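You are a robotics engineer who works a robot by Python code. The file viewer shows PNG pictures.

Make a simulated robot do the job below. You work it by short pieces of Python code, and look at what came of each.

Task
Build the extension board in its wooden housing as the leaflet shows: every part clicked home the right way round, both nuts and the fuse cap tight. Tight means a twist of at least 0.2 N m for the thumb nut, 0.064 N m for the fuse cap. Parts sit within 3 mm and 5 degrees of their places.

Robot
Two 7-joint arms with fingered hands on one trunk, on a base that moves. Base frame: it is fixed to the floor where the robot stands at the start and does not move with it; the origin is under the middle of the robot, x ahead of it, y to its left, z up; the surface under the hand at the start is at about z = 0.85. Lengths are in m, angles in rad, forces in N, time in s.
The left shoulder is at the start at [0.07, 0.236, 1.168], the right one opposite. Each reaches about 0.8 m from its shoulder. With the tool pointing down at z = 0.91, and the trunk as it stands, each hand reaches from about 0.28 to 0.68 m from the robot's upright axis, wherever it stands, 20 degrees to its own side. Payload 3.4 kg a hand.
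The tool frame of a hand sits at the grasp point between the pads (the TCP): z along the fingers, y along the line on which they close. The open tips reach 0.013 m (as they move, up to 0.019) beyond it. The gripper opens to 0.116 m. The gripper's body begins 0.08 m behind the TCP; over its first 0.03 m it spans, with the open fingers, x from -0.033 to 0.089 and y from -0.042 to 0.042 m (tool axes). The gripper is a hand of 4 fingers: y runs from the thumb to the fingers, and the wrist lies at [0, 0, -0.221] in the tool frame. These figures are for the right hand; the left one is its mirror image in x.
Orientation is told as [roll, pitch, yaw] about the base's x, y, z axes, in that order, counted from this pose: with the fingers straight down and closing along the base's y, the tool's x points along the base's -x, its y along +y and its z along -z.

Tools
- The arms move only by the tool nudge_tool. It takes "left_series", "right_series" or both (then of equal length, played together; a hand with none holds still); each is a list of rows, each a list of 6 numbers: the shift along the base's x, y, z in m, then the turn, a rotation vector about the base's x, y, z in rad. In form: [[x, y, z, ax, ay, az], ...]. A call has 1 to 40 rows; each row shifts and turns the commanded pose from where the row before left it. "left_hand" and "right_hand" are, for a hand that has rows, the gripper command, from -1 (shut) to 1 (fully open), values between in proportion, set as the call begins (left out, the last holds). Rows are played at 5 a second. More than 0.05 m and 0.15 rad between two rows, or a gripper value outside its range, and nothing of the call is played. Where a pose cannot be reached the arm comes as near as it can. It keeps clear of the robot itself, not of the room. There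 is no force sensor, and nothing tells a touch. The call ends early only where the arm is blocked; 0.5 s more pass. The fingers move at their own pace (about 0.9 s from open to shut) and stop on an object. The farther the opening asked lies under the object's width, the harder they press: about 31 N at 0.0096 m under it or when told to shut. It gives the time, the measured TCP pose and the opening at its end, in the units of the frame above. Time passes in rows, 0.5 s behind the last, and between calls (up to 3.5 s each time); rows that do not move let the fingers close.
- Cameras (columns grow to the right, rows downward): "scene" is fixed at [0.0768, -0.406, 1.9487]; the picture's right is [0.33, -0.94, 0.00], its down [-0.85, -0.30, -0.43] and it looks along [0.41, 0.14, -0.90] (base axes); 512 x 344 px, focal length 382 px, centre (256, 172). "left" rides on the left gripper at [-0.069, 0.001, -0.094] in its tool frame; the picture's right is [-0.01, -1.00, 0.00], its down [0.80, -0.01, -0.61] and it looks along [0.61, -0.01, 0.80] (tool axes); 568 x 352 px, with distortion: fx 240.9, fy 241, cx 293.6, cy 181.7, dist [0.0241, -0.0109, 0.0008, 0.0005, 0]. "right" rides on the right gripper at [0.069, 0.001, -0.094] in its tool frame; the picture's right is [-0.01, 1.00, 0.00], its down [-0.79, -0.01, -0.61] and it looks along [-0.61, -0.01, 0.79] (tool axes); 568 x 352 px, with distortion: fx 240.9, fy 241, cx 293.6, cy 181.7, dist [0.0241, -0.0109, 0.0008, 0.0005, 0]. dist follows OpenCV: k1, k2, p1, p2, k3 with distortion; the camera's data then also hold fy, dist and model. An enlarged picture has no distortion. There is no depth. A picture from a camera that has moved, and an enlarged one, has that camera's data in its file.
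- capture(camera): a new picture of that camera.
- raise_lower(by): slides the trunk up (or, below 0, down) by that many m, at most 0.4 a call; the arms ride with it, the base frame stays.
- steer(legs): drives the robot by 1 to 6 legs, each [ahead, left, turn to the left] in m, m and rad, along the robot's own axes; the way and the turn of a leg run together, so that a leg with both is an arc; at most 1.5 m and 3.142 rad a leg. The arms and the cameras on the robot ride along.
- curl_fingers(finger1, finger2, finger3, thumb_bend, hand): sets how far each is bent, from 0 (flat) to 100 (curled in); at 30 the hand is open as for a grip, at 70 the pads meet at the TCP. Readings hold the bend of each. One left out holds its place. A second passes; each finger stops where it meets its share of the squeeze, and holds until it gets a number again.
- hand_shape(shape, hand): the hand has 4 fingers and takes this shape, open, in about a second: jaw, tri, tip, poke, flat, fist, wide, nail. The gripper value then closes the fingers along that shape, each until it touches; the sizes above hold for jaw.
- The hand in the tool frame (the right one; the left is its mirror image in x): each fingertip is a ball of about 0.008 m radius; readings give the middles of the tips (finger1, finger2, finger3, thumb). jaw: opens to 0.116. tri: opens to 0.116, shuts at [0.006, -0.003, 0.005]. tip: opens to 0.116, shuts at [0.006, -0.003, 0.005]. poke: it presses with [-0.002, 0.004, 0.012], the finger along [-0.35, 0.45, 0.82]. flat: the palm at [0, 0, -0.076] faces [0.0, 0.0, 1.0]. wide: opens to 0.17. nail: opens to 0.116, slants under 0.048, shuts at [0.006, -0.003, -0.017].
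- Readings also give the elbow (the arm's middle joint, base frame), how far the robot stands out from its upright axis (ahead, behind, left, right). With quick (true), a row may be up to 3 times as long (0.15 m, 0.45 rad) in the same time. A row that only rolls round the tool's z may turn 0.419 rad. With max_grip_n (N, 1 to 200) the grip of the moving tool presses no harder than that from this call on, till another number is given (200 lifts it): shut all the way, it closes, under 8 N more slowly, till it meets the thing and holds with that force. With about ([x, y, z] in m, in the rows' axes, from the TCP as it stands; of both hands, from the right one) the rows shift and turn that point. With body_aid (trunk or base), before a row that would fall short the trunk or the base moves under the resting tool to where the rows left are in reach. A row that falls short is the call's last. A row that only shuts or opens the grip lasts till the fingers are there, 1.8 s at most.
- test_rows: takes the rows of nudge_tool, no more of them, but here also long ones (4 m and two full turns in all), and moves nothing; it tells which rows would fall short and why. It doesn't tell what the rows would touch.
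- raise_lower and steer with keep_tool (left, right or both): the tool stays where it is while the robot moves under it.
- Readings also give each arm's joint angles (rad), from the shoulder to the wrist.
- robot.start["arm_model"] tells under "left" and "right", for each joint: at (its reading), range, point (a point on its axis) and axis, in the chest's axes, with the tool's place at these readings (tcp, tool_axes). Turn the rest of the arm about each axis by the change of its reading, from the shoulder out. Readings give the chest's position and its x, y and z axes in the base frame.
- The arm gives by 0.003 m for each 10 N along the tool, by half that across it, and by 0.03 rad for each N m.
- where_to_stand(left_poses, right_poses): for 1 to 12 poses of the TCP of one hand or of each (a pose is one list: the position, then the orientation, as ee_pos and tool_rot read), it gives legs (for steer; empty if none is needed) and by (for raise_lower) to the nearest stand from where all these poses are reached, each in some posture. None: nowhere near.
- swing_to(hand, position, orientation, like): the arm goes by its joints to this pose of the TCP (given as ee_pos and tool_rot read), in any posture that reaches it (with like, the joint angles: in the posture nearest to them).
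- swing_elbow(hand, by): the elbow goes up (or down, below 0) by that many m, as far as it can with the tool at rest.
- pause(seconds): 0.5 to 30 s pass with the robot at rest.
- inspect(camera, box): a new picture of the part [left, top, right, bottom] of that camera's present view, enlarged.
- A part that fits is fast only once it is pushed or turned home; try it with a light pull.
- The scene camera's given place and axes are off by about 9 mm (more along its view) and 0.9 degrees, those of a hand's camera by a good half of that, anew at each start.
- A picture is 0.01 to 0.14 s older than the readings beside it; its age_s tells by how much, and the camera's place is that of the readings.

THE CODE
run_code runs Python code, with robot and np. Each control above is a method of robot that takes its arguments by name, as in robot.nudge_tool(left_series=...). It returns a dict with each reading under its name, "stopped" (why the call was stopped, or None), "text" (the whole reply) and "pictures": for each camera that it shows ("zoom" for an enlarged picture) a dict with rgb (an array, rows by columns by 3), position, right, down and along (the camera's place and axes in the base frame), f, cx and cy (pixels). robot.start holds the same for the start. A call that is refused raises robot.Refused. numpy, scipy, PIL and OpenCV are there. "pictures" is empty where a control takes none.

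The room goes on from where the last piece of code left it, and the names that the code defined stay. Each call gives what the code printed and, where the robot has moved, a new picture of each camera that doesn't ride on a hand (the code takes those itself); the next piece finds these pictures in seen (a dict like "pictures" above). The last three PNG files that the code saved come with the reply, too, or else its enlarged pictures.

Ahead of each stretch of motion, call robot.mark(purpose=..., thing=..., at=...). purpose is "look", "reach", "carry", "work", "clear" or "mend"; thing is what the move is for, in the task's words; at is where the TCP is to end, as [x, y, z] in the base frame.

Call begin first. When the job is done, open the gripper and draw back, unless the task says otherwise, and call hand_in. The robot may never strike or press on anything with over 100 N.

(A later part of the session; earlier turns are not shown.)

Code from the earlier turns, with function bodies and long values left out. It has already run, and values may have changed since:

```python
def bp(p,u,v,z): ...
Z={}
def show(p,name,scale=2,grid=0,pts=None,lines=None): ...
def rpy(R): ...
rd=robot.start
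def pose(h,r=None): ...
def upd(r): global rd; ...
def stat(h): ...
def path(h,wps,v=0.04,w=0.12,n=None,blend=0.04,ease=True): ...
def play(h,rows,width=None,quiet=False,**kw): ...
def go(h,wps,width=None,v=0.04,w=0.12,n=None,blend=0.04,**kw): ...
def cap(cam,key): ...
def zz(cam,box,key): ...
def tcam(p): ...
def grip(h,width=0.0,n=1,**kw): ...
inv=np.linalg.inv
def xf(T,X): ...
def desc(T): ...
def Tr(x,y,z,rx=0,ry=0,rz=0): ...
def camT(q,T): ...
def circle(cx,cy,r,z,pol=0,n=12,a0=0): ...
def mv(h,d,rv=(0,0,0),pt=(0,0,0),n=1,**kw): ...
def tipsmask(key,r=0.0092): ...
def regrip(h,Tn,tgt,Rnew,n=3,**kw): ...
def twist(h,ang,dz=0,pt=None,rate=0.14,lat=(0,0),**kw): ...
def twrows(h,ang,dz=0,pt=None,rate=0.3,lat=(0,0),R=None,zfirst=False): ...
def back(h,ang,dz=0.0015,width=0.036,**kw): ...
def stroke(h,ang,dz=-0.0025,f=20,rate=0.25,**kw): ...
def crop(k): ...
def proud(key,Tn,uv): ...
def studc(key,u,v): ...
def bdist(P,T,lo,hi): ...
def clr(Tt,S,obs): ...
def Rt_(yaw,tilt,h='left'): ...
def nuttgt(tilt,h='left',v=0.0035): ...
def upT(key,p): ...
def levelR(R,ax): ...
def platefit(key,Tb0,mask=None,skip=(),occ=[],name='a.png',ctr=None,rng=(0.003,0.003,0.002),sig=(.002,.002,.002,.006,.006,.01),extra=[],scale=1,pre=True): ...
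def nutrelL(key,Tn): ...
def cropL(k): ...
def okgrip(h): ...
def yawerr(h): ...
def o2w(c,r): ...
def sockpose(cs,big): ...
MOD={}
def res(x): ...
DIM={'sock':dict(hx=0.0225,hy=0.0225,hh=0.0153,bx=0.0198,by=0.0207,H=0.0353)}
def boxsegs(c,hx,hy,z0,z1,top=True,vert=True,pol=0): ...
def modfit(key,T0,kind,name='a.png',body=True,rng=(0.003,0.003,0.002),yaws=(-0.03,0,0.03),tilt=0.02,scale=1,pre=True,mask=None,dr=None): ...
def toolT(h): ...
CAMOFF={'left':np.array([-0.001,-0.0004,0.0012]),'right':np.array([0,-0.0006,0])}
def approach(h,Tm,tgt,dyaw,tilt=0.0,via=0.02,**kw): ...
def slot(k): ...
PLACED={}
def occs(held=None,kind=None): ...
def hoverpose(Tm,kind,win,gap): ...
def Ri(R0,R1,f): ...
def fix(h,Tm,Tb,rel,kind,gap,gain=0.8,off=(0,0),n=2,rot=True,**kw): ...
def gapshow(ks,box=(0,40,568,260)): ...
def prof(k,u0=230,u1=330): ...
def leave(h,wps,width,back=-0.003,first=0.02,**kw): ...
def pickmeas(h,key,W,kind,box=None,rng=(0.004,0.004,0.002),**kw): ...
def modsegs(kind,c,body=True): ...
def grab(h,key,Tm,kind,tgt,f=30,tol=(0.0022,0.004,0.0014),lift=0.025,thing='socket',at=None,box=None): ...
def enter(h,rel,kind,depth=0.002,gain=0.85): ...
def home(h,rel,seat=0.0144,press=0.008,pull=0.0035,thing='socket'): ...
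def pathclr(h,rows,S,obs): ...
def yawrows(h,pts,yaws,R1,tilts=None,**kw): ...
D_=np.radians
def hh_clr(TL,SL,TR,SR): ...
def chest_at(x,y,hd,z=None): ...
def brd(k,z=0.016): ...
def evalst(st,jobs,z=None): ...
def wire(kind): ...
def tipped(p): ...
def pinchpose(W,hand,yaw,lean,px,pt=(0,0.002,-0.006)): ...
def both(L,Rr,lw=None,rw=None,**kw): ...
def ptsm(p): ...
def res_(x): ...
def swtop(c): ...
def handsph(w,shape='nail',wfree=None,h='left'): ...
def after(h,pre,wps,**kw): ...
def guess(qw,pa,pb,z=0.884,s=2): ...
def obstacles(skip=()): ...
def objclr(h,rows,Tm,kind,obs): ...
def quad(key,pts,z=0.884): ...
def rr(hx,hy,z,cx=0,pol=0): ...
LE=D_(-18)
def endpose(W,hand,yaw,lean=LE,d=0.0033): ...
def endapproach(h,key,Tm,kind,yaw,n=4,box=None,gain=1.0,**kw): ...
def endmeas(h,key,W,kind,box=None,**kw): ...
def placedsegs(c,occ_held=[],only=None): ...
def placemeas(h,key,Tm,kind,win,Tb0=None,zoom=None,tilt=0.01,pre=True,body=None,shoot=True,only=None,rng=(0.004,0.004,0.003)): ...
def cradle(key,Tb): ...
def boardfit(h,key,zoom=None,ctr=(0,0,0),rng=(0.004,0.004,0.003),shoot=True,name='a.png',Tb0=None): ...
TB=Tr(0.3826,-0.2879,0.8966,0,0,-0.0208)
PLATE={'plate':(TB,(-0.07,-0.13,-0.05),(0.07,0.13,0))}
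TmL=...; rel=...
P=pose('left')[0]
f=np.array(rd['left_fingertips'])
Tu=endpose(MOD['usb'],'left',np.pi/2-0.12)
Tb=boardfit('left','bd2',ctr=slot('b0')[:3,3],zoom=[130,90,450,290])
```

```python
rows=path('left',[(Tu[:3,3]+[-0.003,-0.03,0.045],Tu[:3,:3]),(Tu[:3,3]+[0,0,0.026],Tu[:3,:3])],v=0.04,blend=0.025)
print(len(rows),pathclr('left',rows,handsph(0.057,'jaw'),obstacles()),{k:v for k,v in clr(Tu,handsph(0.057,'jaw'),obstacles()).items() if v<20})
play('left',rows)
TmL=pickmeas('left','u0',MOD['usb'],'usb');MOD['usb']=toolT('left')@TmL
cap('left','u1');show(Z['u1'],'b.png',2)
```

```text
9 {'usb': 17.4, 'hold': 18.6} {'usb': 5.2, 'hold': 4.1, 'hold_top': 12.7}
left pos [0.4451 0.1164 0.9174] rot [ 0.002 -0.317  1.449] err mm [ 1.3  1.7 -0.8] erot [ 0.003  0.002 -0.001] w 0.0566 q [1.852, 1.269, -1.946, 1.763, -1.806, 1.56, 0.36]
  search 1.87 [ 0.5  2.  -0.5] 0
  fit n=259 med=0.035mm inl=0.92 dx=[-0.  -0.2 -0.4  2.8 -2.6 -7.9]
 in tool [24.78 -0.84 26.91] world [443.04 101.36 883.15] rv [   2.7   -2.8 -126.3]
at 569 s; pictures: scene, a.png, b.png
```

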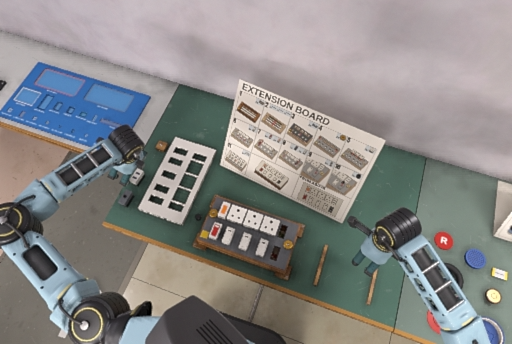

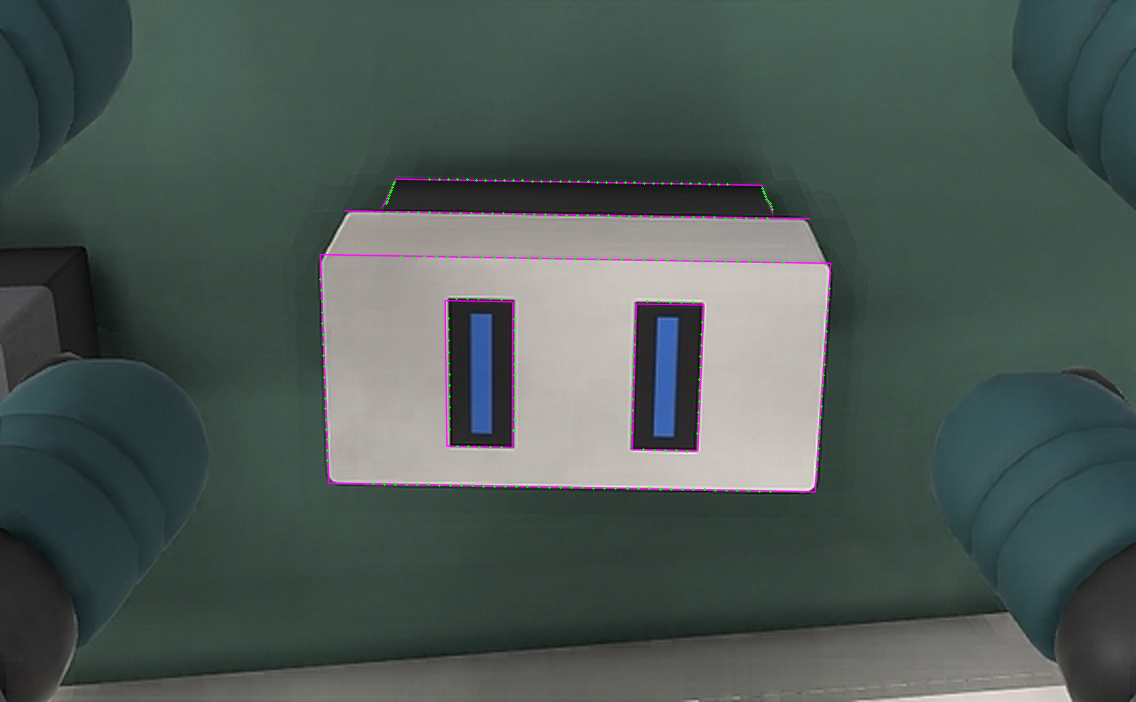

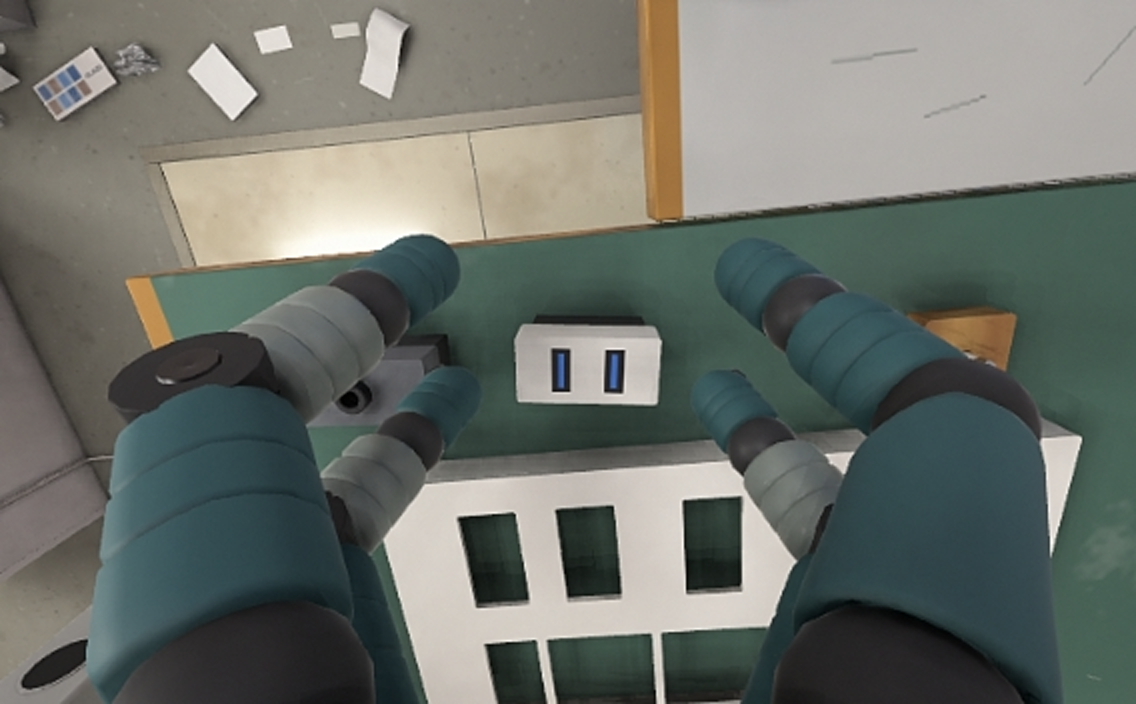

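```python
TmL=endapproach('left','u2',TmL,'usb',np.pi/2,box=[175,130,415,279])
```

```text
move [  0.5  -0.1 -25.1]
left pos [0.4436 0.1157 0.8917] rot [ 0.002 -0.317  1.449] err mm [-0.6  1.1 -1.4] erot [0.003 0.002 0.005] w 0.0566 q [1.801, 1.26, -1.962, 1.758, -1.831, 1.503, 0.384]
  search 1.93 [-1.   0.5 -0.5] 0
  fit n=262 med=0.037mm inl=0.92 dx=[ 0.3 -0.   0.4  0.8 -0.1 -1.9]
 in tool [15.86 -0.91  3.8 ] world [442.37 101.94 883.05] rv [   3.5   -2.9 -128.2]
  pinch in module [-0.5 -1.3 -2.9] [[-0.0188, 0.0355, 0.004], [0.0192, 0.0364, 0.0045], [0.0193, -0.0354, 0.0051], [-0.019, -0.0367, 0.0041]]
at 570 s; pictures: scene, a.png
```

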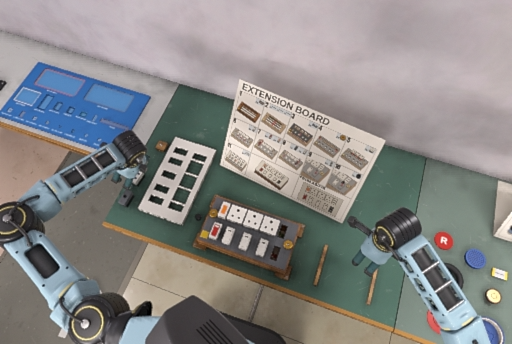

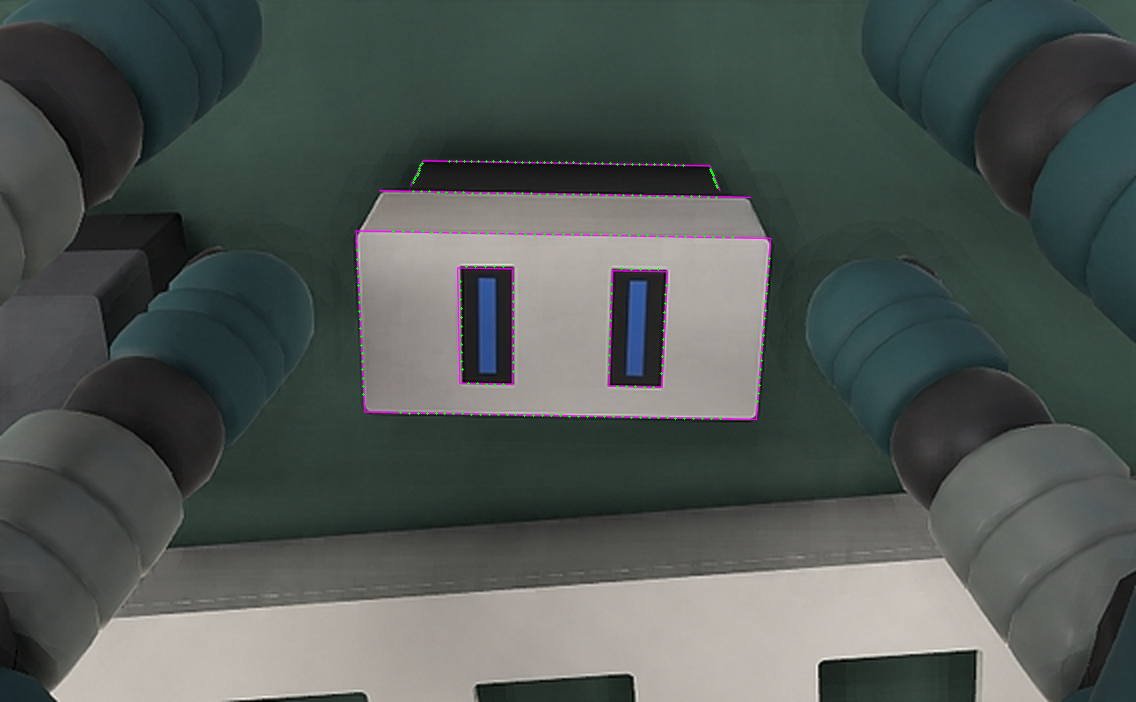

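```python
play('left',[[0.0005,0.001,-0.0002,0,0,0]],width=0.052,quiet=True)
grip('left',0.034,max_grip_n=30);print(rd['left_fingertips'])
Tq=endpose(TB@slot('b4')@Tr(0,0,0.015),'left',-np.pi/2-0.021)
robot.mark(purpose='carry',thing='USB part',at=[float(x) for x in Tq[:3,3]])
play('left',[[0,0,0.03*k,0,0,0] for k in(0.16,0.36,0.48)])
TmL=endmeas('left','u3',toolT('left')@Tr(0.001,0,0)@TmL,'usb',box=[175,130,415,279],tilt=0.03);MOD.pop('usb')
TmL=TmL@Tr(0,0,0,0,0,np.pi)
Th=hoverpose(TmL,'usb','b4',0.005);Pf=Th[:3,3]+[0.0005,-0.001,0.0005];Rf=Th[:3,:3];print(Pf,rpy(Rf))
rows=path('left',[((0.44,0.08,0.95),Rt_(D_(70),LE,'left')),((0.43,-0.15,0.975),Rt_(D_(-10),LE,'left')),((0.42,-0.33,0.975),Rt_(D_(-75),LE,'left')),(Pf+[0,-0.002,0.02],Rf),(Pf,Rf)],v=0.04,w=0.145,blend=0.025)
print(len(rows),pathclr('left',rows,handsph(0.035,'jaw'),obstacles()),objclr('left',rows,TmL,'usb',{**obstacles(),**PLATE}),hh_clr(Th,handsph(0.035,'jaw'),toolT('right'),handsph(0.053,'jaw',h='right')))
print(robot.test_rows(left_series=rows+[[0,0,-0.035,0,0,0]])['text'][:60])
```

```text
left pos [0.4453 0.1166 0.8933] rot [ 0.002 -0.315  1.449] err mm [0.6 1.  0.4] erot [0.001 0.002 0.005] w 0.0359 q [1.801, 1.258, -1.962, 1.754, -1.829, 1.503, 0.38]
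[[-0.02, 0.0239, 0.0042], [0.0196, 0.0286, 0.0045], [0.0189, -0.0291, 0.0049], [-0.0197, -0.0252, 0.0039]]
left pos [0.4456 0.1166 0.9228] rot [ 0.001 -0.313  1.442] err mm [ 0.9  1.  -0.1] erot [-0.001  0.001 -0.002] w 0.0359 q [1.845, 1.274, -1.918, 1.766, -1.806, 1.578, 0.349]
  search 1.93 [-0.5  0.5 -1. ] 0
  fit n=227 med=0.040mm inl=0.91 dx=[-0.3  0.2  0.5 -2.4  3.   3.9]
 in tool [16.39 -0.14  4.51] world [442.75 101.43 913.11] rv [   0.1   -1.6 -132.7]
  pinch in module [ 0.3 -1.  -2.1] [[-0.0185, 0.025, 0.0044], [0.0187, 0.0277, 0.0051], [0.019, -0.0279, 0.0049], [-0.0197, -0.0252, 0.0039]]
[ 0.4141 -0.3928  0.9465] [ 0.0025 -0.3133 -1.5903]
24 {'b3': 18.9, 'nutR': 23.4} {'b3': 8.1, 'nutR': 4.7, 'plate': 5.5} (np.float64(71.1), array([-0.075,  0.   , -0.103,  0.018]), array([ 0.075,  0.   , -0.103,  0.018]))
every row is in reach
left fingertips at the last pose, as n
at 574 s; pictures: scene, a.png
```

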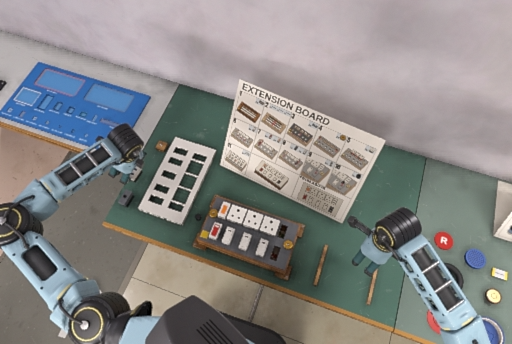

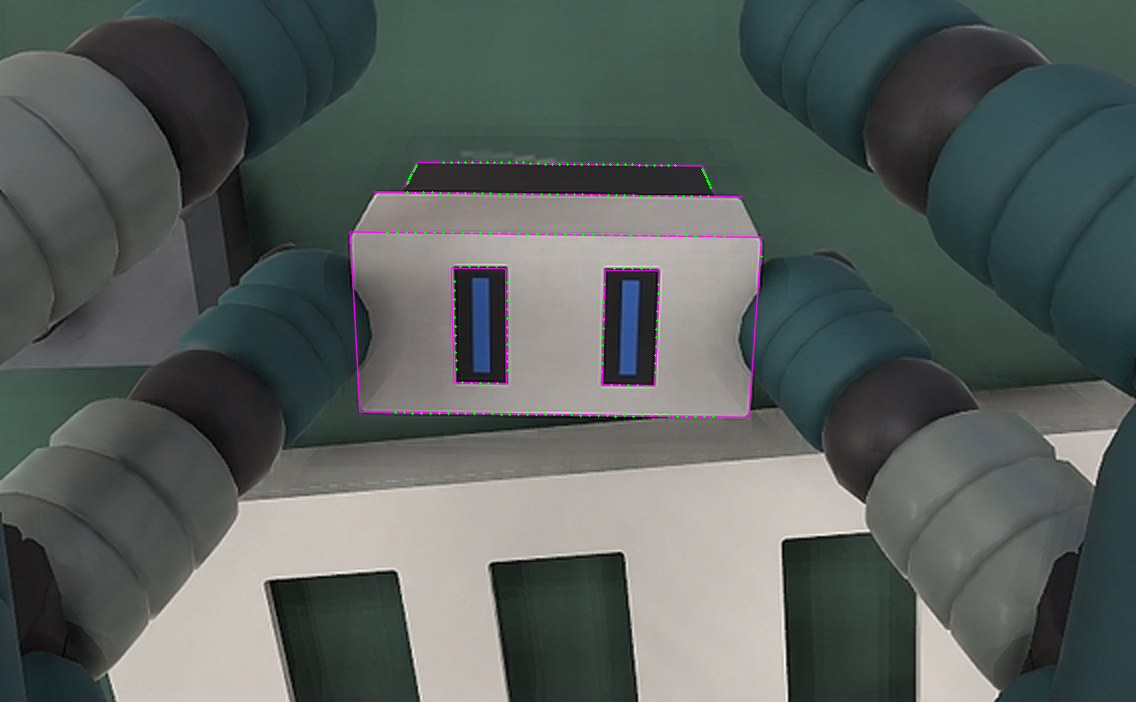

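```python
play('left',rows)
TmL,Tb,rel=placemeas('left','ub',TmL,'usb','b4');print(rd['left_fingertips'])
```

```text
left pos [ 0.4133 -0.3915  0.947 ] rot [ 0.007 -0.313 -1.593] err mm [-0.8  1.3  0.5] erot [ 0.    -0.004 -0.001] w 0.0356 q [1.679, 0.325, -1.655, 1.688, -1.4, 1.206, -1.836]
  search 1.79 [-0.5  0.   0.5] 0
  fit n=219 med=0.044mm inl=0.88 dx=[ 0.2  0.2 -0.5 -1.8 -2.  -0.3]
  search 1.95 [ 0.  -2.4 -1. ] 0
  fit n=155 med=0.024mm inl=0.98 dx=[ 0.5 -0.1  0.7  2.4  1.4  8.9]
 bottom [0.67 2.97 4.93] top [ 0.45  3.07 40.03] rv [-3.  -6.3 -3.2] | board [ 382.99 -290.48  896.52] rv [  2.4   1.4 -19.9] | in hand [16.58 -0.48  4.48]
[[-0.0185, 0.025, 0.0044], [0.0185, 0.0266, 0.0054], [0.0193, -0.027, 0.0048], [-0.0197, -0.0252, 0.0039]]
at 580 s; pictures: scene, a.png
```

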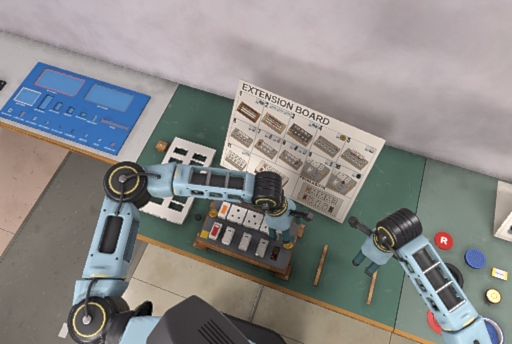

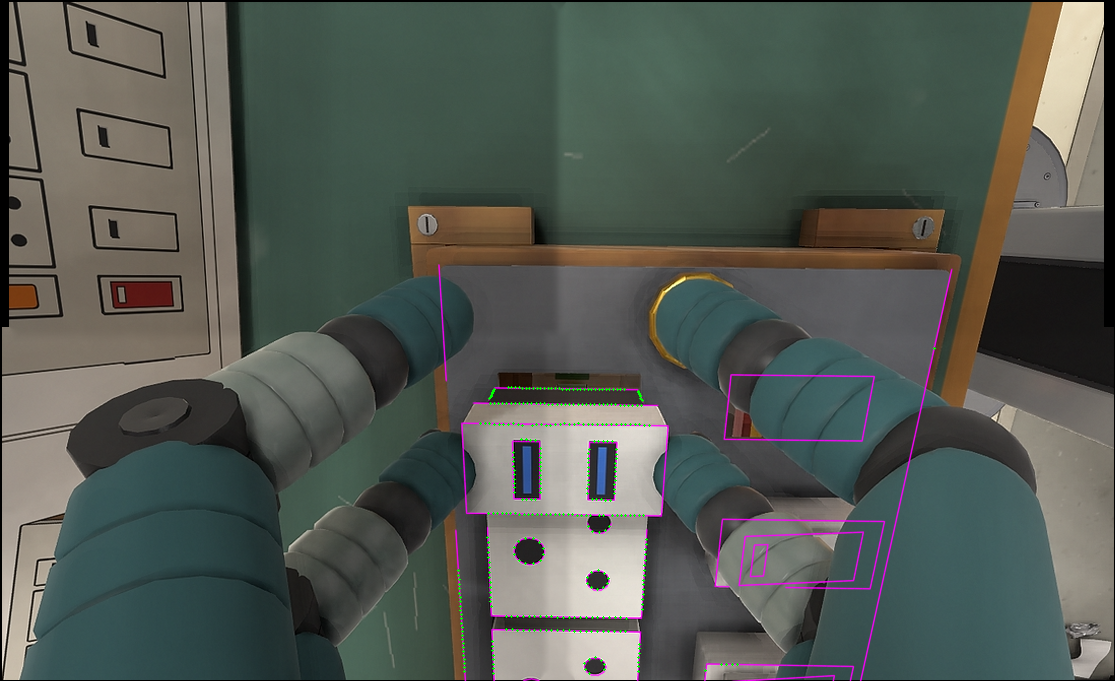

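```python
fix('left',TmL,Tb,rel,'usb',0.0025,gain=0.85)
TmL,Tb,rel=placemeas('left','ub2',TmL,'usb','b4')
b=xf(rel,np.array([0,0,-0.0351]))
if np.abs(b[:2]).max()<0.0013:
    enter('left',rel,'usb',depth=0.003,gain=0.8)
    TmL,Tb,rel=placemeas('left','ub3',TmL,'usb','b4',body=False);print(rd['left_fingertips'])
```

```text
fix [-0.63 -2.51 -2.43] [3.1 6.3 3.2]
left pos [ 0.4134 -0.3934  0.943 ] rot [-0.004 -0.315 -1.591] err mm [-0.4  2.  -1.1] erot [-0.005 -0.    -0.006] w 0.0354 q [1.672, 0.316, -1.655, 1.672, -1.396, 1.204, -1.841]
  search 1.84 [0. 0. 0.] 0
  fit n=221 med=0.048mm inl=0.84 dx=[ 0.1 -0.1  0.1  0.9 -0.9  0.7]
  search 1.95 [-0.4 -2.4 -0.6] 0
  fit n=143 med=0.024mm inl=0.99 dx=[ 0.4 -0.3  0.6  2.6  0.8  9.6]
 bottom [0.96 0.81 2.01] top [ 1.05  0.98 37.11] rv [-4.7  2.4 -2.3] | board [ 382.35 -290.61  896.83] rv [  2.6   0.8 -19.2] | in hand [16.5  -0.38  4.41]
left pos [ 0.4134 -0.3941  0.9383] rot [-0.007 -0.313 -1.582] err mm [ 0.4  2.  -0.8] erot [-0.003  0.003 -0.   ] w 0.0354 q [1.665, 0.314, -1.662, 1.679, -1.405, 1.196, -1.827]
  search 1.84 [0. 0. 0.] 0
  fit n=173 med=0.034mm inl=0.86 dx=[ 0.  -0.1  0.1  2.4  0.3 -0.9]
  search 1.95 [ 0.8 -1.2 -0.6] 0
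  fit n=150 med=0.023mm inl=0.99 dx=[ 0.1 -0.3 -0.3  4.7  2.5 -0.2]
 bottom [-0.6   0.28 -2.22] top [-0.51  0.35 32.88] rv [-1.9  2.7  5.5] | board [ 383.44 -289.42  896.23] rv [  4.7   2.5 -21. ] | in hand [16.41 -0.37  4.32]
[[-0.0185, 0.025, 0.0044], [0.0185, 0.0266, 0.0054], [0.0193, -0.027, 0.0048], [-0.0197, -0.0252, 0.0039]]
at 582 s; pictures: scene, a.png
```

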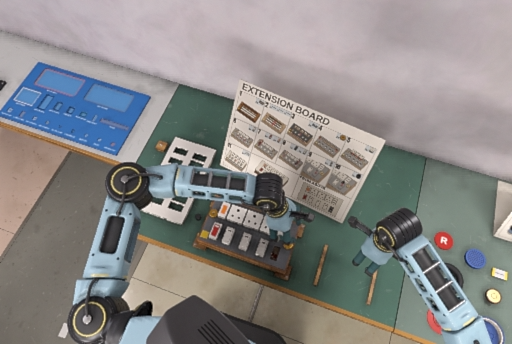

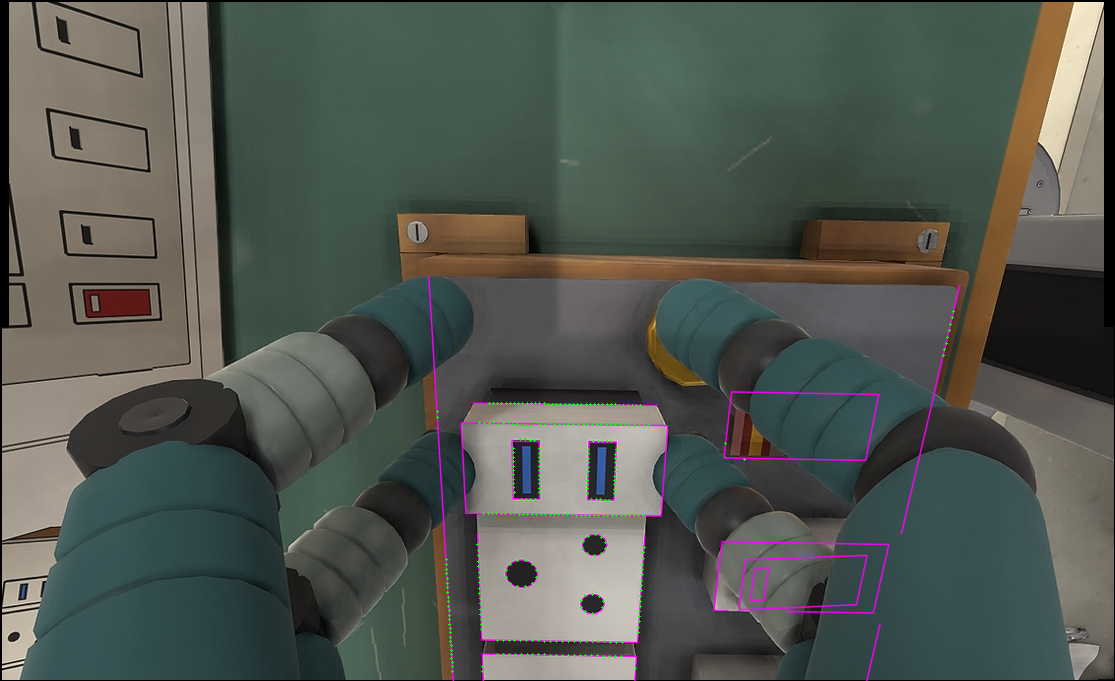

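```python
home('left',rel,seat=0.0150,pull=0.0025,thing='USB part')
TmL,Tb,rel=placemeas('left','ub4',TmL,'usb','b4',body=False);print(rd['left_fingertips'])
```

```text
left pos [ 0.4129 -0.3949  0.9199] rot [ 0.    -0.312 -1.584] err mm [-0.1  1.2  6.7] erot [-0.002 -0.004  0.   ] w 0.0354 q [1.634, 0.309, -1.688, 1.674, -1.443, 1.164, -1.829]
left pos [ 0.4136 -0.3946  0.9206] rot [-0.005 -0.306 -1.583] err mm [ 0.6  1.5 -3.1] erot [ 0.004  0.001 -0.   ] w 0.0351 q [1.639, 0.307, -1.684, 1.672, -1.435, 1.175, -1.829]
 give [-0.8  6.7 -3.1] rose 0.7
  search 1.94 [0. 0. 0.] 0
  fit n=173 med=0.026mm inl=0.93 dx=[-0.1 -0.  -0.1 -3.5 -0.2 -1. ]
  search 1.93 [ 0.  -2.   0.2] 0
  fit n=130 med=0.027mm inl=0.96 dx=[ 0.2 -0.5  0.3 -3.9 -0.2  1.6]
 bottom [ -0.22   0.58 -20.56] top [-0.05  0.24 14.54] rv [9.7 4.9 1.4] | board [ 382.6  -290.44  896.74] rv [ -3.9  -0.1 -19.2] | in hand [16.41 -0.44  4.37]
[[-0.0185, 0.025, 0.0044], [0.0185, 0.0266, 0.0054], [0.0193, -0.027, 0.0048], [-0.0197, -0.0252, 0.0039]]
at 585 s; pictures: scene, a.png
```

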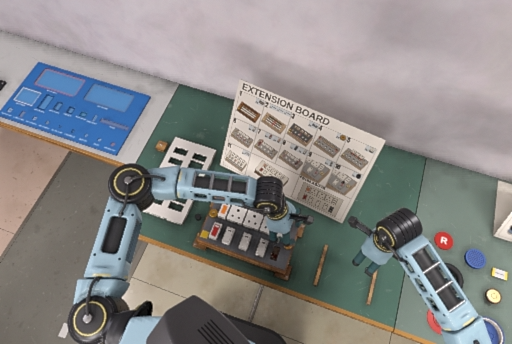

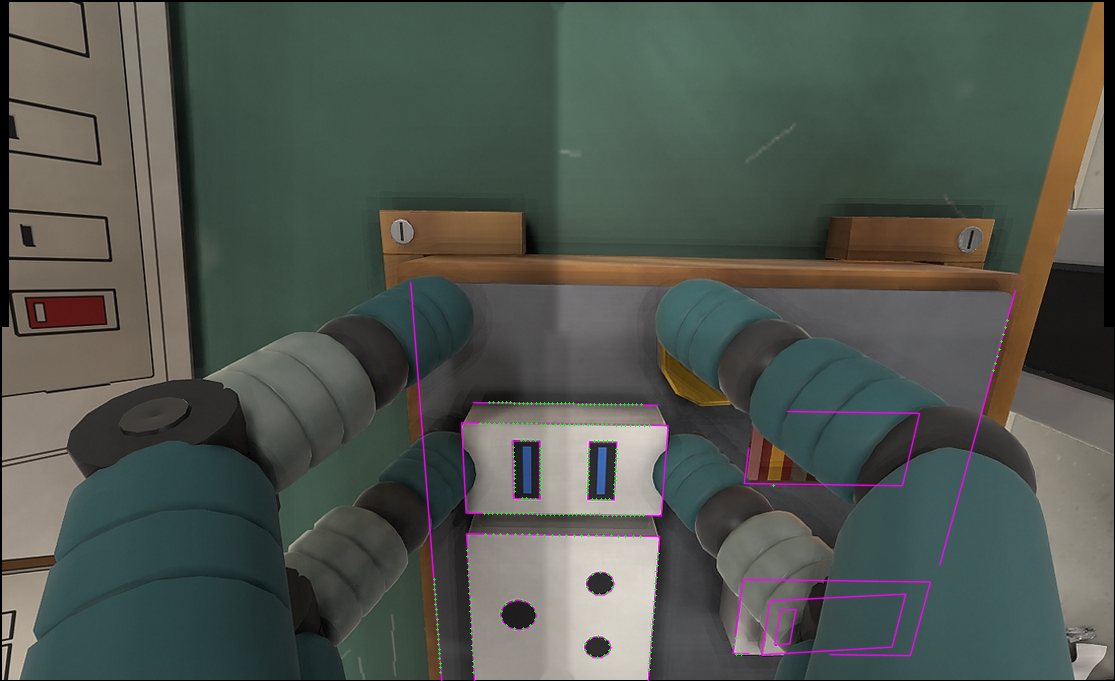

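```python
def endrelease(h,thing,bend=52.0,dz=-0.002):
    P=pose(h)[0];robot.mark(purpose='clear',thing=thing,at=[float(P[0]),float(P[1]),float(P[2]+0.025)])
    play(h,[[0,0,dz,0,0,0]],quiet=True)
    upd(robot.curl_fingers(finger1=bend,finger2=bend,finger3=bend,thumb_bend=bend,hand=h));print(rd[h+'_bend'],rd[h+'_fingertips'])
    f=np.array(rd[h+'_fingertips']);return f[1,1]-f[2,1]>0.0625
if endrelease('left','USB part'):
    play('left',[[0,0,.003,0,0,0],[0,0,.008,0,0,0],[0,0.002,.016,0,0,0]])
    PLACED['b4']=('usb',slot('b4')@Tr(0,0,0.015))
    Tb=boardfit('left','bd3',ctr=slot('b4')[:3,3],name='b.png')
    for k in('b4','b3'):
        Tn=modfit('bd3',Tb@PLACED[k][1],PLACED[k][0],name=None,body=False,tilt=0.003,rng=(0.001,0.001,0.001),yaws=(0,));print(k,desc(inv(Tb@slot(k))@Tn))
    Tu=endpose(MOD['hold'],'left',np.pi/2-0.06)
    rows=path('left',[((0.41,-0.33,0.968),Rt_(D_(-75),LE,'left')),((0.40,-0.13,0.965),Rt_(D_(0),LE,'left')),(Tu[:3,3]+[0.003,-0.03,0.048],Rt_(D_(80),LE,'left')),(Tu[:3,3]+[0,0,0.026],Tu[:3,:3])],v=0.04,w=0.145,blend=0.025)
    print(len(rows),pathclr('left',rows,handsph(0.057,'jaw'),obstacles()));t=robot.test_rows(left_series=rows+[[0,0,-0.026,0,0,0]])['text'];print(t[:60])
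    if t.startswith('every row'):
        robot.mark(purpose='reach',thing='fuse holder',at=[float(x) for x in Tu[:3,3]])
        play('left',rows,width=0.057)
        DIM['hold']={**DIM['sw'],'over':0.005,'top':lambda c:[],'occ':[]}
        TmL=pickmeas('left','h0',MOD['hold'],'hold');MOD['hold']=toolT('left')@TmL
```

```text
[52.0, 51.0, 52.0, 52.0] [[-0.0187, 0.034, 0.0052], [0.0192, 0.0349, 0.0039], [0.019, -0.0361, 0.0047], [-0.0188, -0.0333, 0.0045]]
left pos [ 0.4131 -0.3913  0.9469] rot [-0.005 -0.306 -1.583] err mm [ 0.1  2.8 -1.8] erot [ 0.004  0.001 -0.   ] w 0.0527 q [1.676, 0.323, -1.646, 1.682, -1.398, 1.22, -1.829]
  search 1.98 [ 0.8 -2.  -0.2] 0
  fit n=338 med=0.029mm inl=0.96 dx=[ 0.2  0.2  0.1  0.3  0.9 -0.1]
  board [ 383.53 -289.71  896.54] rv [  0.3   0.9 -20.9]
  search 1.95 [-0.5  0.   0. ] 0
  fit n=210 med=0.025mm inl=0.92 dx=[ 0.5  0.  -0.1  2.4  0.4  2.2]
b4 [-0.01  0.05 14.92] rv [2.4 0.4 2.2]
  search 1.96 [ 0.5  0.5 -0.5] 0
  fit n=188 med=0.015mm inl=0.93 dx=[-0.5 -0.6  0.7 -0.6 -0.1  3.4]
b3 [-0.   -0.09 15.16] rv [-0.6 -0.1  3.4]
24 {'hold': 17.4, 'hold_top': 24.5, 'b3': 21.2, 's3': 23.3, 's3_top': 22.3, 'b4': 20.1}
every row is in reach
left fingertips at the last pose, as n
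left pos [0.3669 0.1154 0.9185] rot [-0.004 -0.312  1.511] err mm [-1.6  0.5  0.3] erot [-0.002 -0.004 -0.001] w 0.0568 q [1.803, 1.531, -1.855, 2.073, -1.869, 1.658, 0.464]
  search 1.74 [0.5 2.  1. ] -2
  fit n=198 med=0.028mm inl=1.00 dx=[-0.1 -0.4 -0.9  3.1 -1.2 13.1]
 in tool [23.2  -2.17 28.75] world [368.48 101.33 884.13] rv [  3.   -1.3 -80.6]
at 593 s; pictures: scene, b.png, a.png
```

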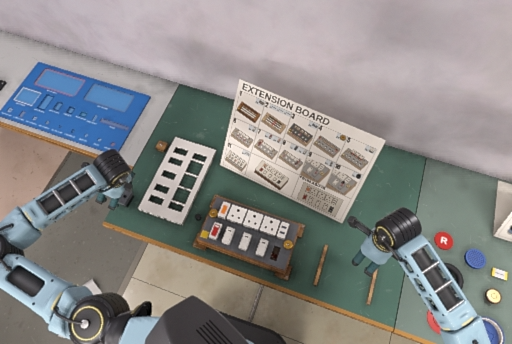

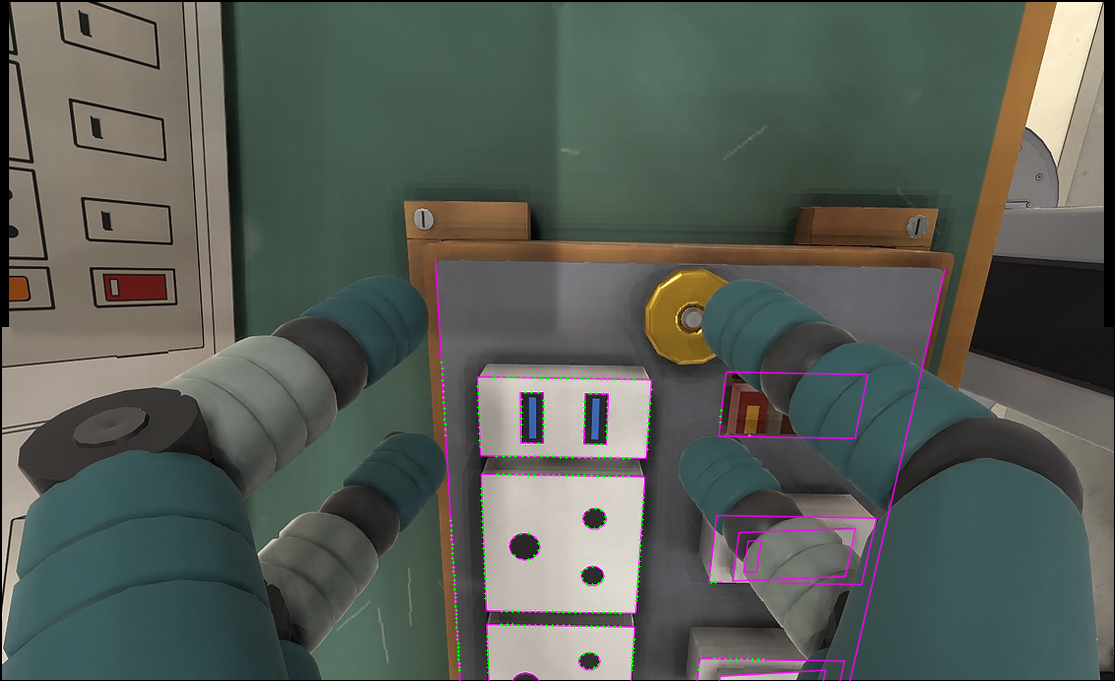

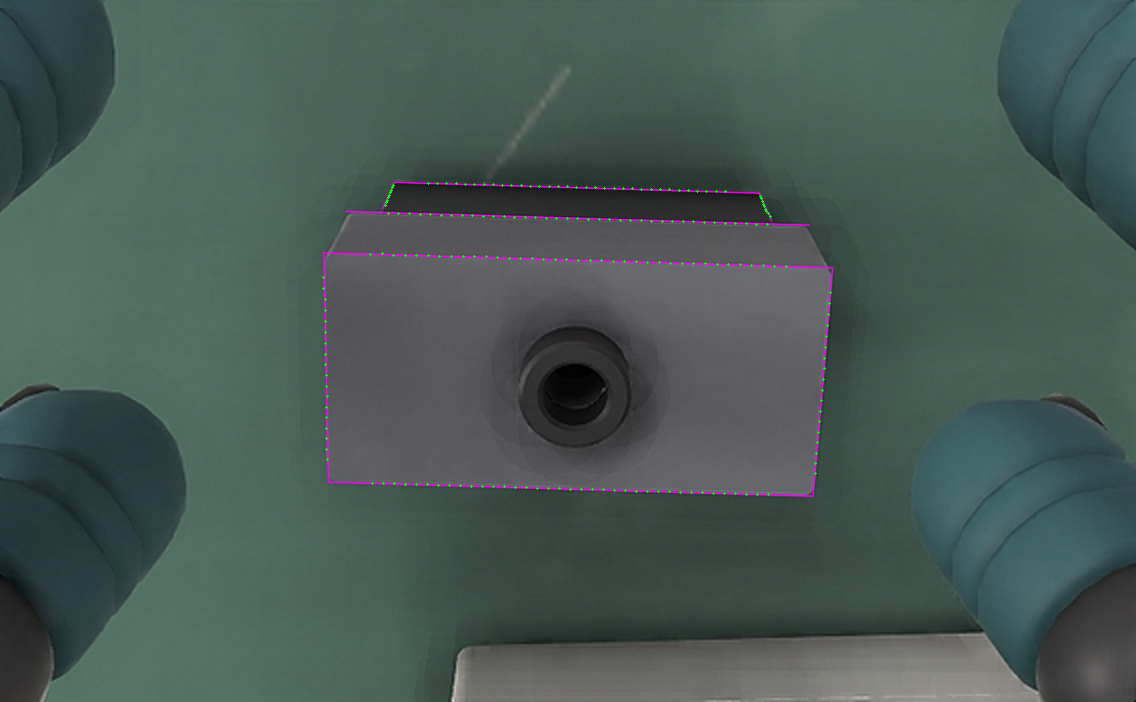

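```python
qm=camT(tcam(Z['h0']),TmL)
for z in(0.003,0.004,0.005,0.006): print(z,[np.round(bp(qm,(u+.5)/2-.5,(v+.5)/2-.5,z)*1000,2)[:2].tolist() for u,v in((518,394),(631,394),(574,341),(574,447),(538,394),(610,394),(574,361),(574,427))])
print(np.round(bp(qm,574/2,325/2,0)*1000,2))
TmL=endapproach('left','h1',TmL,'hold',np.pi/2,box=[175,130,415,279])
```

```text
0.003 [[-4.98, -0.69], [5.08, -0.38], [-0.15, 4.43], [0.17, -5.62], [-3.2, -0.64], [3.21, -0.44], [-0.09, 2.57], [0.11, -3.69]]
0.004 [[-4.95, -0.32], [5.03, -0.01], [-0.16, 4.76], [0.16, -5.22], [-3.19, -0.27], [3.18, -0.07], [-0.1, 2.92], [0.1, -3.3]]
0.005 [[-4.93, 0.04], [4.98, 0.35], [-0.17, 5.09], [0.14, -4.81], [-3.18, 0.1], [3.14, 0.3], [-0.11, 3.26], [0.08, -2.91]]
0.006 [[-4.91, 0.41], [4.93, 0.72], [-0.18, 5.43], [0.13, -4.41], [-3.17, 0.47], [3.11, 0.66], [-0.12, 3.6], [0.07, -2.52]]
[-0.11  4.9   0.  ]
  move [  2.3   1.8 -26.3]
left pos [0.3702 0.1163 0.8925] rot [ 0.    -0.312  1.492] err mm [-0.6 -0.5  0.7] erot [-0.002  0.     0.002] w 0.0568 q [1.747, 1.517, -1.885, 2.054, -1.908, 1.583, 0.464]
  search 1.82 [-0.5  0.  -0.5] 0
  fit n=198 med=0.026mm inl=0.99 dx=[ 0.1  0.   0.1 -0.3 -0.5  0.6]
 in tool [16.46 -0.08  3.4 ] world [368.12 101.37 883.77] rv [  2.7  -1.8 -80.1]
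  pinch in module [ 0.3 -0.6 -3.1] [[-0.0188, 0.0357, 0.0045], [0.0195, 0.0366, 0.0037], [0.0198, -0.0359, 0.0054], [-0.0193, -0.0371, 0.0045]]
at 595 s; pictures: scene, a.png
```

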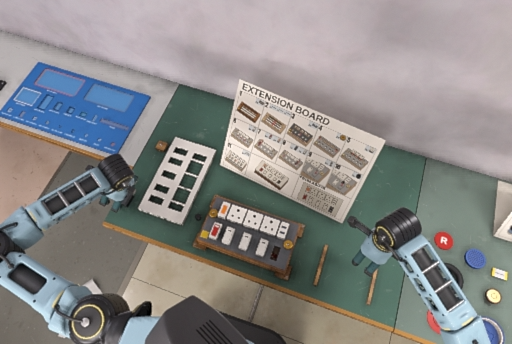

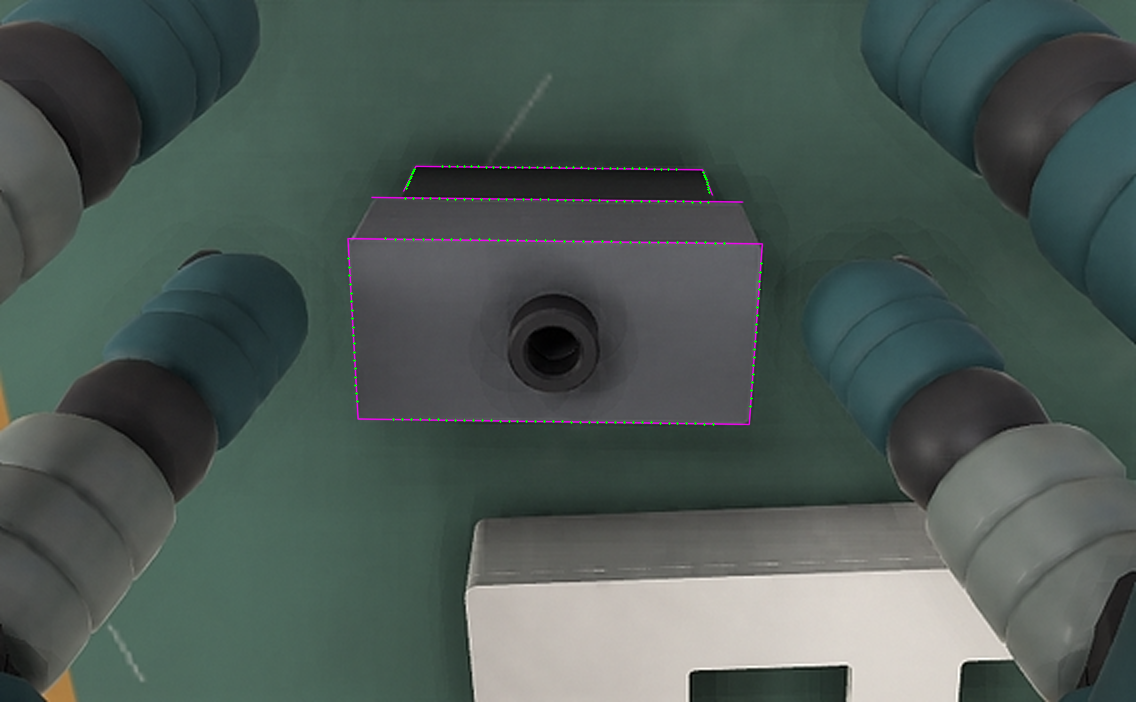

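```python
DIM['hold']['top']=lambda c:circle(0,0,0.00315,0.0047,0,10)
play('left',[[0,0.0005,-0.0006,0,0,0]],width=0.052,quiet=True)
grip('left',0.034,max_grip_n=30);print(rd['left_fingertips'])
Tq=endpose(TB@slot('s4')@Tr(0,0,0.015),'left',-np.pi/2-0.021)
robot.mark(purpose='carry',thing='fuse holder',at=[float(x) for x in Tq[:3,3]])
play('left',[[0,0,0.03*k,0,0,0] for k in(0.16,0.36,0.48)])
TmL=endmeas('left','h2',toolT('left')@TmL,'hold',box=[175,130,415,279],tilt=0.03,name='b.png');MOD.pop('hold')
TmL=TmL@Tr(0,0,0,0,0,np.pi)
Th=hoverpose(TmL,'hold','s4',0.0045);Pf=Th[:3,3]+[0.0003,-0.003,0.0003];Rf=Th[:3,:3];print(Pf,rpy(Rf))
rows=path('left',[((0.372,0.08,0.95),Rt_(D_(72),LE,'left')),((0.39,-0.15,0.978),Rt_(D_(-10),LE,'left')),((0.36,-0.33,0.978),Rt_(D_(-75),LE,'left')),(Pf+[0,-0.002,0.022],Rf),(Pf,Rf)],v=0.04,w=0.145,blend=0.025)
print(len(rows),pathclr('left',rows,handsph(0.035,'jaw'),obstacles()),objclr('left',rows,TmL,'hold',{**obstacles(),**PLATE}))
t=robot.test_rows(left_series=rows+[[0,0,-0.035,0,0,0]])['text'];print(t[:60])
pz=xf(inv(toolT('left')@TmL),xf(toolT('left'),np.array([0.019,0,0.005])+CAMOFF['left']))[2]
if t.startswith('every row') and pz<-0.0015:
    play('left',rows)
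    TmL,Tb,rel=placemeas('left','hb',TmL,'hold','s4');print(rd['left_fingertips'])
```

```text
left pos [0.37   0.1163 0.8902] rot [ 0.    -0.312  1.492] err mm [-0.8 -1.  -1. ] erot [-0.002  0.     0.002] w 0.0357 q [1.744, 1.517, -1.887, 2.054, -1.911, 1.578, 0.466]
[[-0.0192, 0.0253, 0.0053], [0.0186, 0.0295, 0.0045], [0.0193, -0.0293, 0.0052], [-0.019, -0.0245, 0.0051]]
left pos [0.3687 0.1174 0.9211] rot [ 0.    -0.31   1.492] err mm [-2.1  0.1 -0.1] erot [-0.004  0.     0.002] w 0.0352 q [1.782, 1.531, -1.827, 2.065, -1.868, 1.658, 0.435]
  search 1.82 [0.5 0.  1. ] 0
  fit n=171 med=0.032mm inl=0.95 dx=[-0.3  0.3  0.8 -0.9  0.3  2.4]
 in tool [15.58 -0.31  1.78] world [368.68 102.51 913.74] rv [  2.2  -1.6 -77.9]
  pinch in module [ 0.1 -1.  -4.9] [[-0.0192, 0.0253, 0.0053], [0.0191, 0.0279, 0.0053], [0.0192, -0.0283, 0.0046], [-0.019, -0.0245, 0.0051]]
[ 0.3481 -0.3935  0.943 ] [ 0.0019 -0.3102 -1.5931]
24 {'b3': 24.0, 'b4': 19.0, 'nutR': 19.4} {'s3_top': 13.5, 'nutR': 2.4, 'plate': 4.8}
every row is in reach
left fingertips at the last pose, as n
left pos [ 0.3477 -0.394   0.9444] rot [ 0.001 -0.309 -1.592] err mm [-0.4 -0.5  1.4] erot [0.001 0.001 0.001] w 0.0351 q [1.709, 0.365, -1.67, 1.937, -1.456, 1.169, -1.616]
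  search 1.59 [0.  0.  0.5] 0
  fit n=169 med=0.040mm inl=0.98 dx=[ 0.   0.1 -0.4 -1.   1.6 -1. ]
  search 1.91 [ 0.8 -2.  -0.6] 0
  fit n=155 med=0.032mm inl=0.97 dx=[ -0.2  -0.8   1.2  -5.8  -0.5 -10. ]
 bottom [0.87 0.06 5.95] top [ 1.03 -0.13 41.05] rv [5.3 4.5 1.7] | board [ 383.31 -290.82  896.73] rv [ -5.8  -0.5 -22.8] | in hand [15.67 -0.3   1.65]
[[-0.0192, 0.0253, 0.0053], [0.0192, 0.0269, 0.0048], [0.0185, -0.0267, 0.0047], [-0.019, -0.0245, 0.0051]]
at 605 s; pictures: scene, b.png, a.png
```

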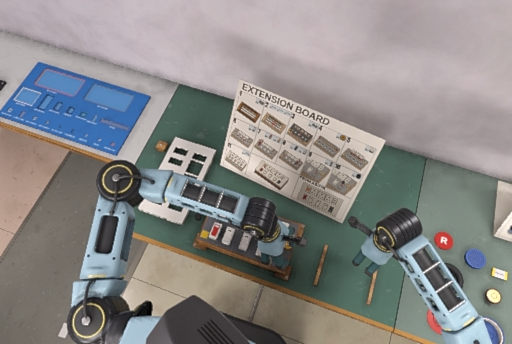

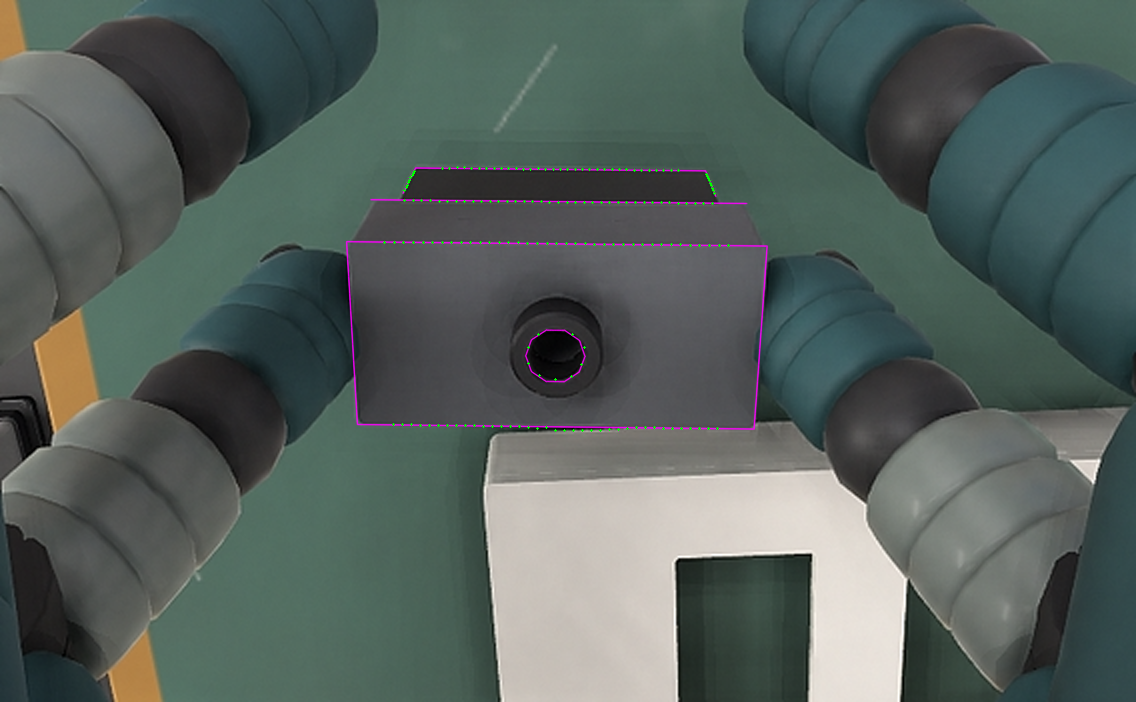

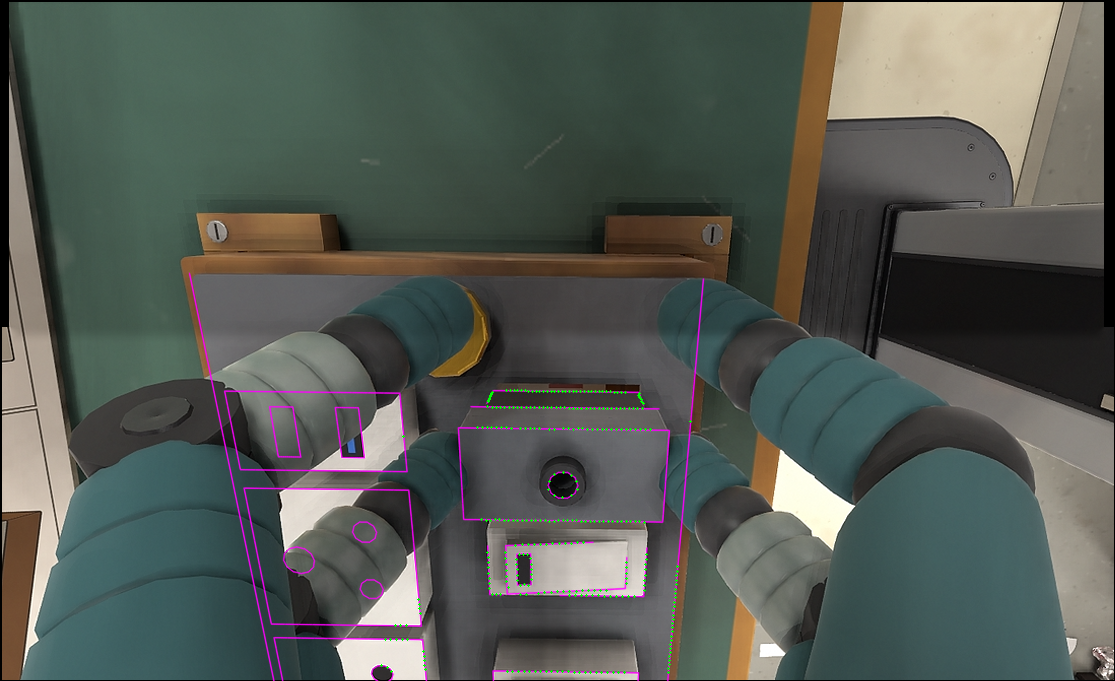

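```python
enter('left',rel,'hold',depth=0.003,gain=0.8)
TmL,Tb,rel=placemeas('left','hb2',TmL,'hold','s4',body=False)
if rel[2,3]<0.0335:
    home('left',rel,seat=0.0150,pull=0.0025,thing='fuse holder')
    TmL,Tb,rel=placemeas('left','hb3',TmL,'hold','s4',body=False);print(rd['left_fingertips'])
```

```text
left pos [ 0.3469 -0.3915  0.9332] rot [ 0.    -0.309 -1.592] err mm [-0.5  2.  -0.8] erot [0.001 0.002 0.002] w 0.0351 q [1.691, 0.367, -1.688, 1.941, -1.48, 1.152, -1.614]
  search 1.65 [-0.5  0.5 -1. ] 0
  fit n=121 med=0.043mm inl=0.95 dx=[  0.5  -0.5   1.2 -10.   -0.2  -0.5]
  search 1.88 [ 0.  -1.2 -0.6] 0
  fit n=157 med=0.039mm inl=0.96 dx=[ 0.2 -0.4  0.3 -2.7 -1.9 -1.3]
 bottom [ 0.23  0.89 -4.47] top [ 0.41  1.06 30.63] rv [-5.   5.2  0.9] | board [ 382.87 -289.5   896.16] rv [ -2.8  -1.9 -22.1] | in hand [15.61 -0.32  1.51]
left pos [ 0.3464 -0.3934  0.9168] rot [ 0.005 -0.305 -1.591] err mm [-1.   0.1  6.4] erot [ 0.005 -0.003  0.005] w 0.0353 q [1.681, 0.356, -1.728, 1.937, -1.51, 1.117, -1.609]
left pos [ 0.3464 -0.3931  0.9173] rot [ 0.002 -0.308 -1.593] err mm [-1.   0.4 -3.6] erot [ 0.002 -0.     0.002] w 0.0351 q [1.682, 0.361, -1.724, 1.946, -1.51, 1.117, -1.606]
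 give [-0.8  6.4 -3.6] rose 0.5
  search 1.71 [ 0.5  0.  -1. ] 0
  fit n=120 med=0.039mm inl=0.87 dx=[-0.2 -0.   0.2  8.4 -0.3 -0.8]
  search 1.89 [ 0.  -1.2 -0.2] 0
  fit n=142 med=0.032mm inl=0.96 dx=[ 0.3 -0.2 -0.   1.4 -2.1  8.4]
 bottom [ -0.14   0.2  -20.51] top [ 0.03  0.23 14.59] rv [-0.8  4.6 -0.8] | board [ 382.87 -289.27  896.56] rv [  1.3  -2.2 -20.4] | in hand [15.81 -0.    2.25]
[[-0.0192, 0.0253, 0.0053], [0.0192, 0.0269, 0.0048], [0.0185, -0.0267, 0.0047], [-0.019, -0.0245, 0.0051]]
at 608 s; pictures: scene, a.png
```

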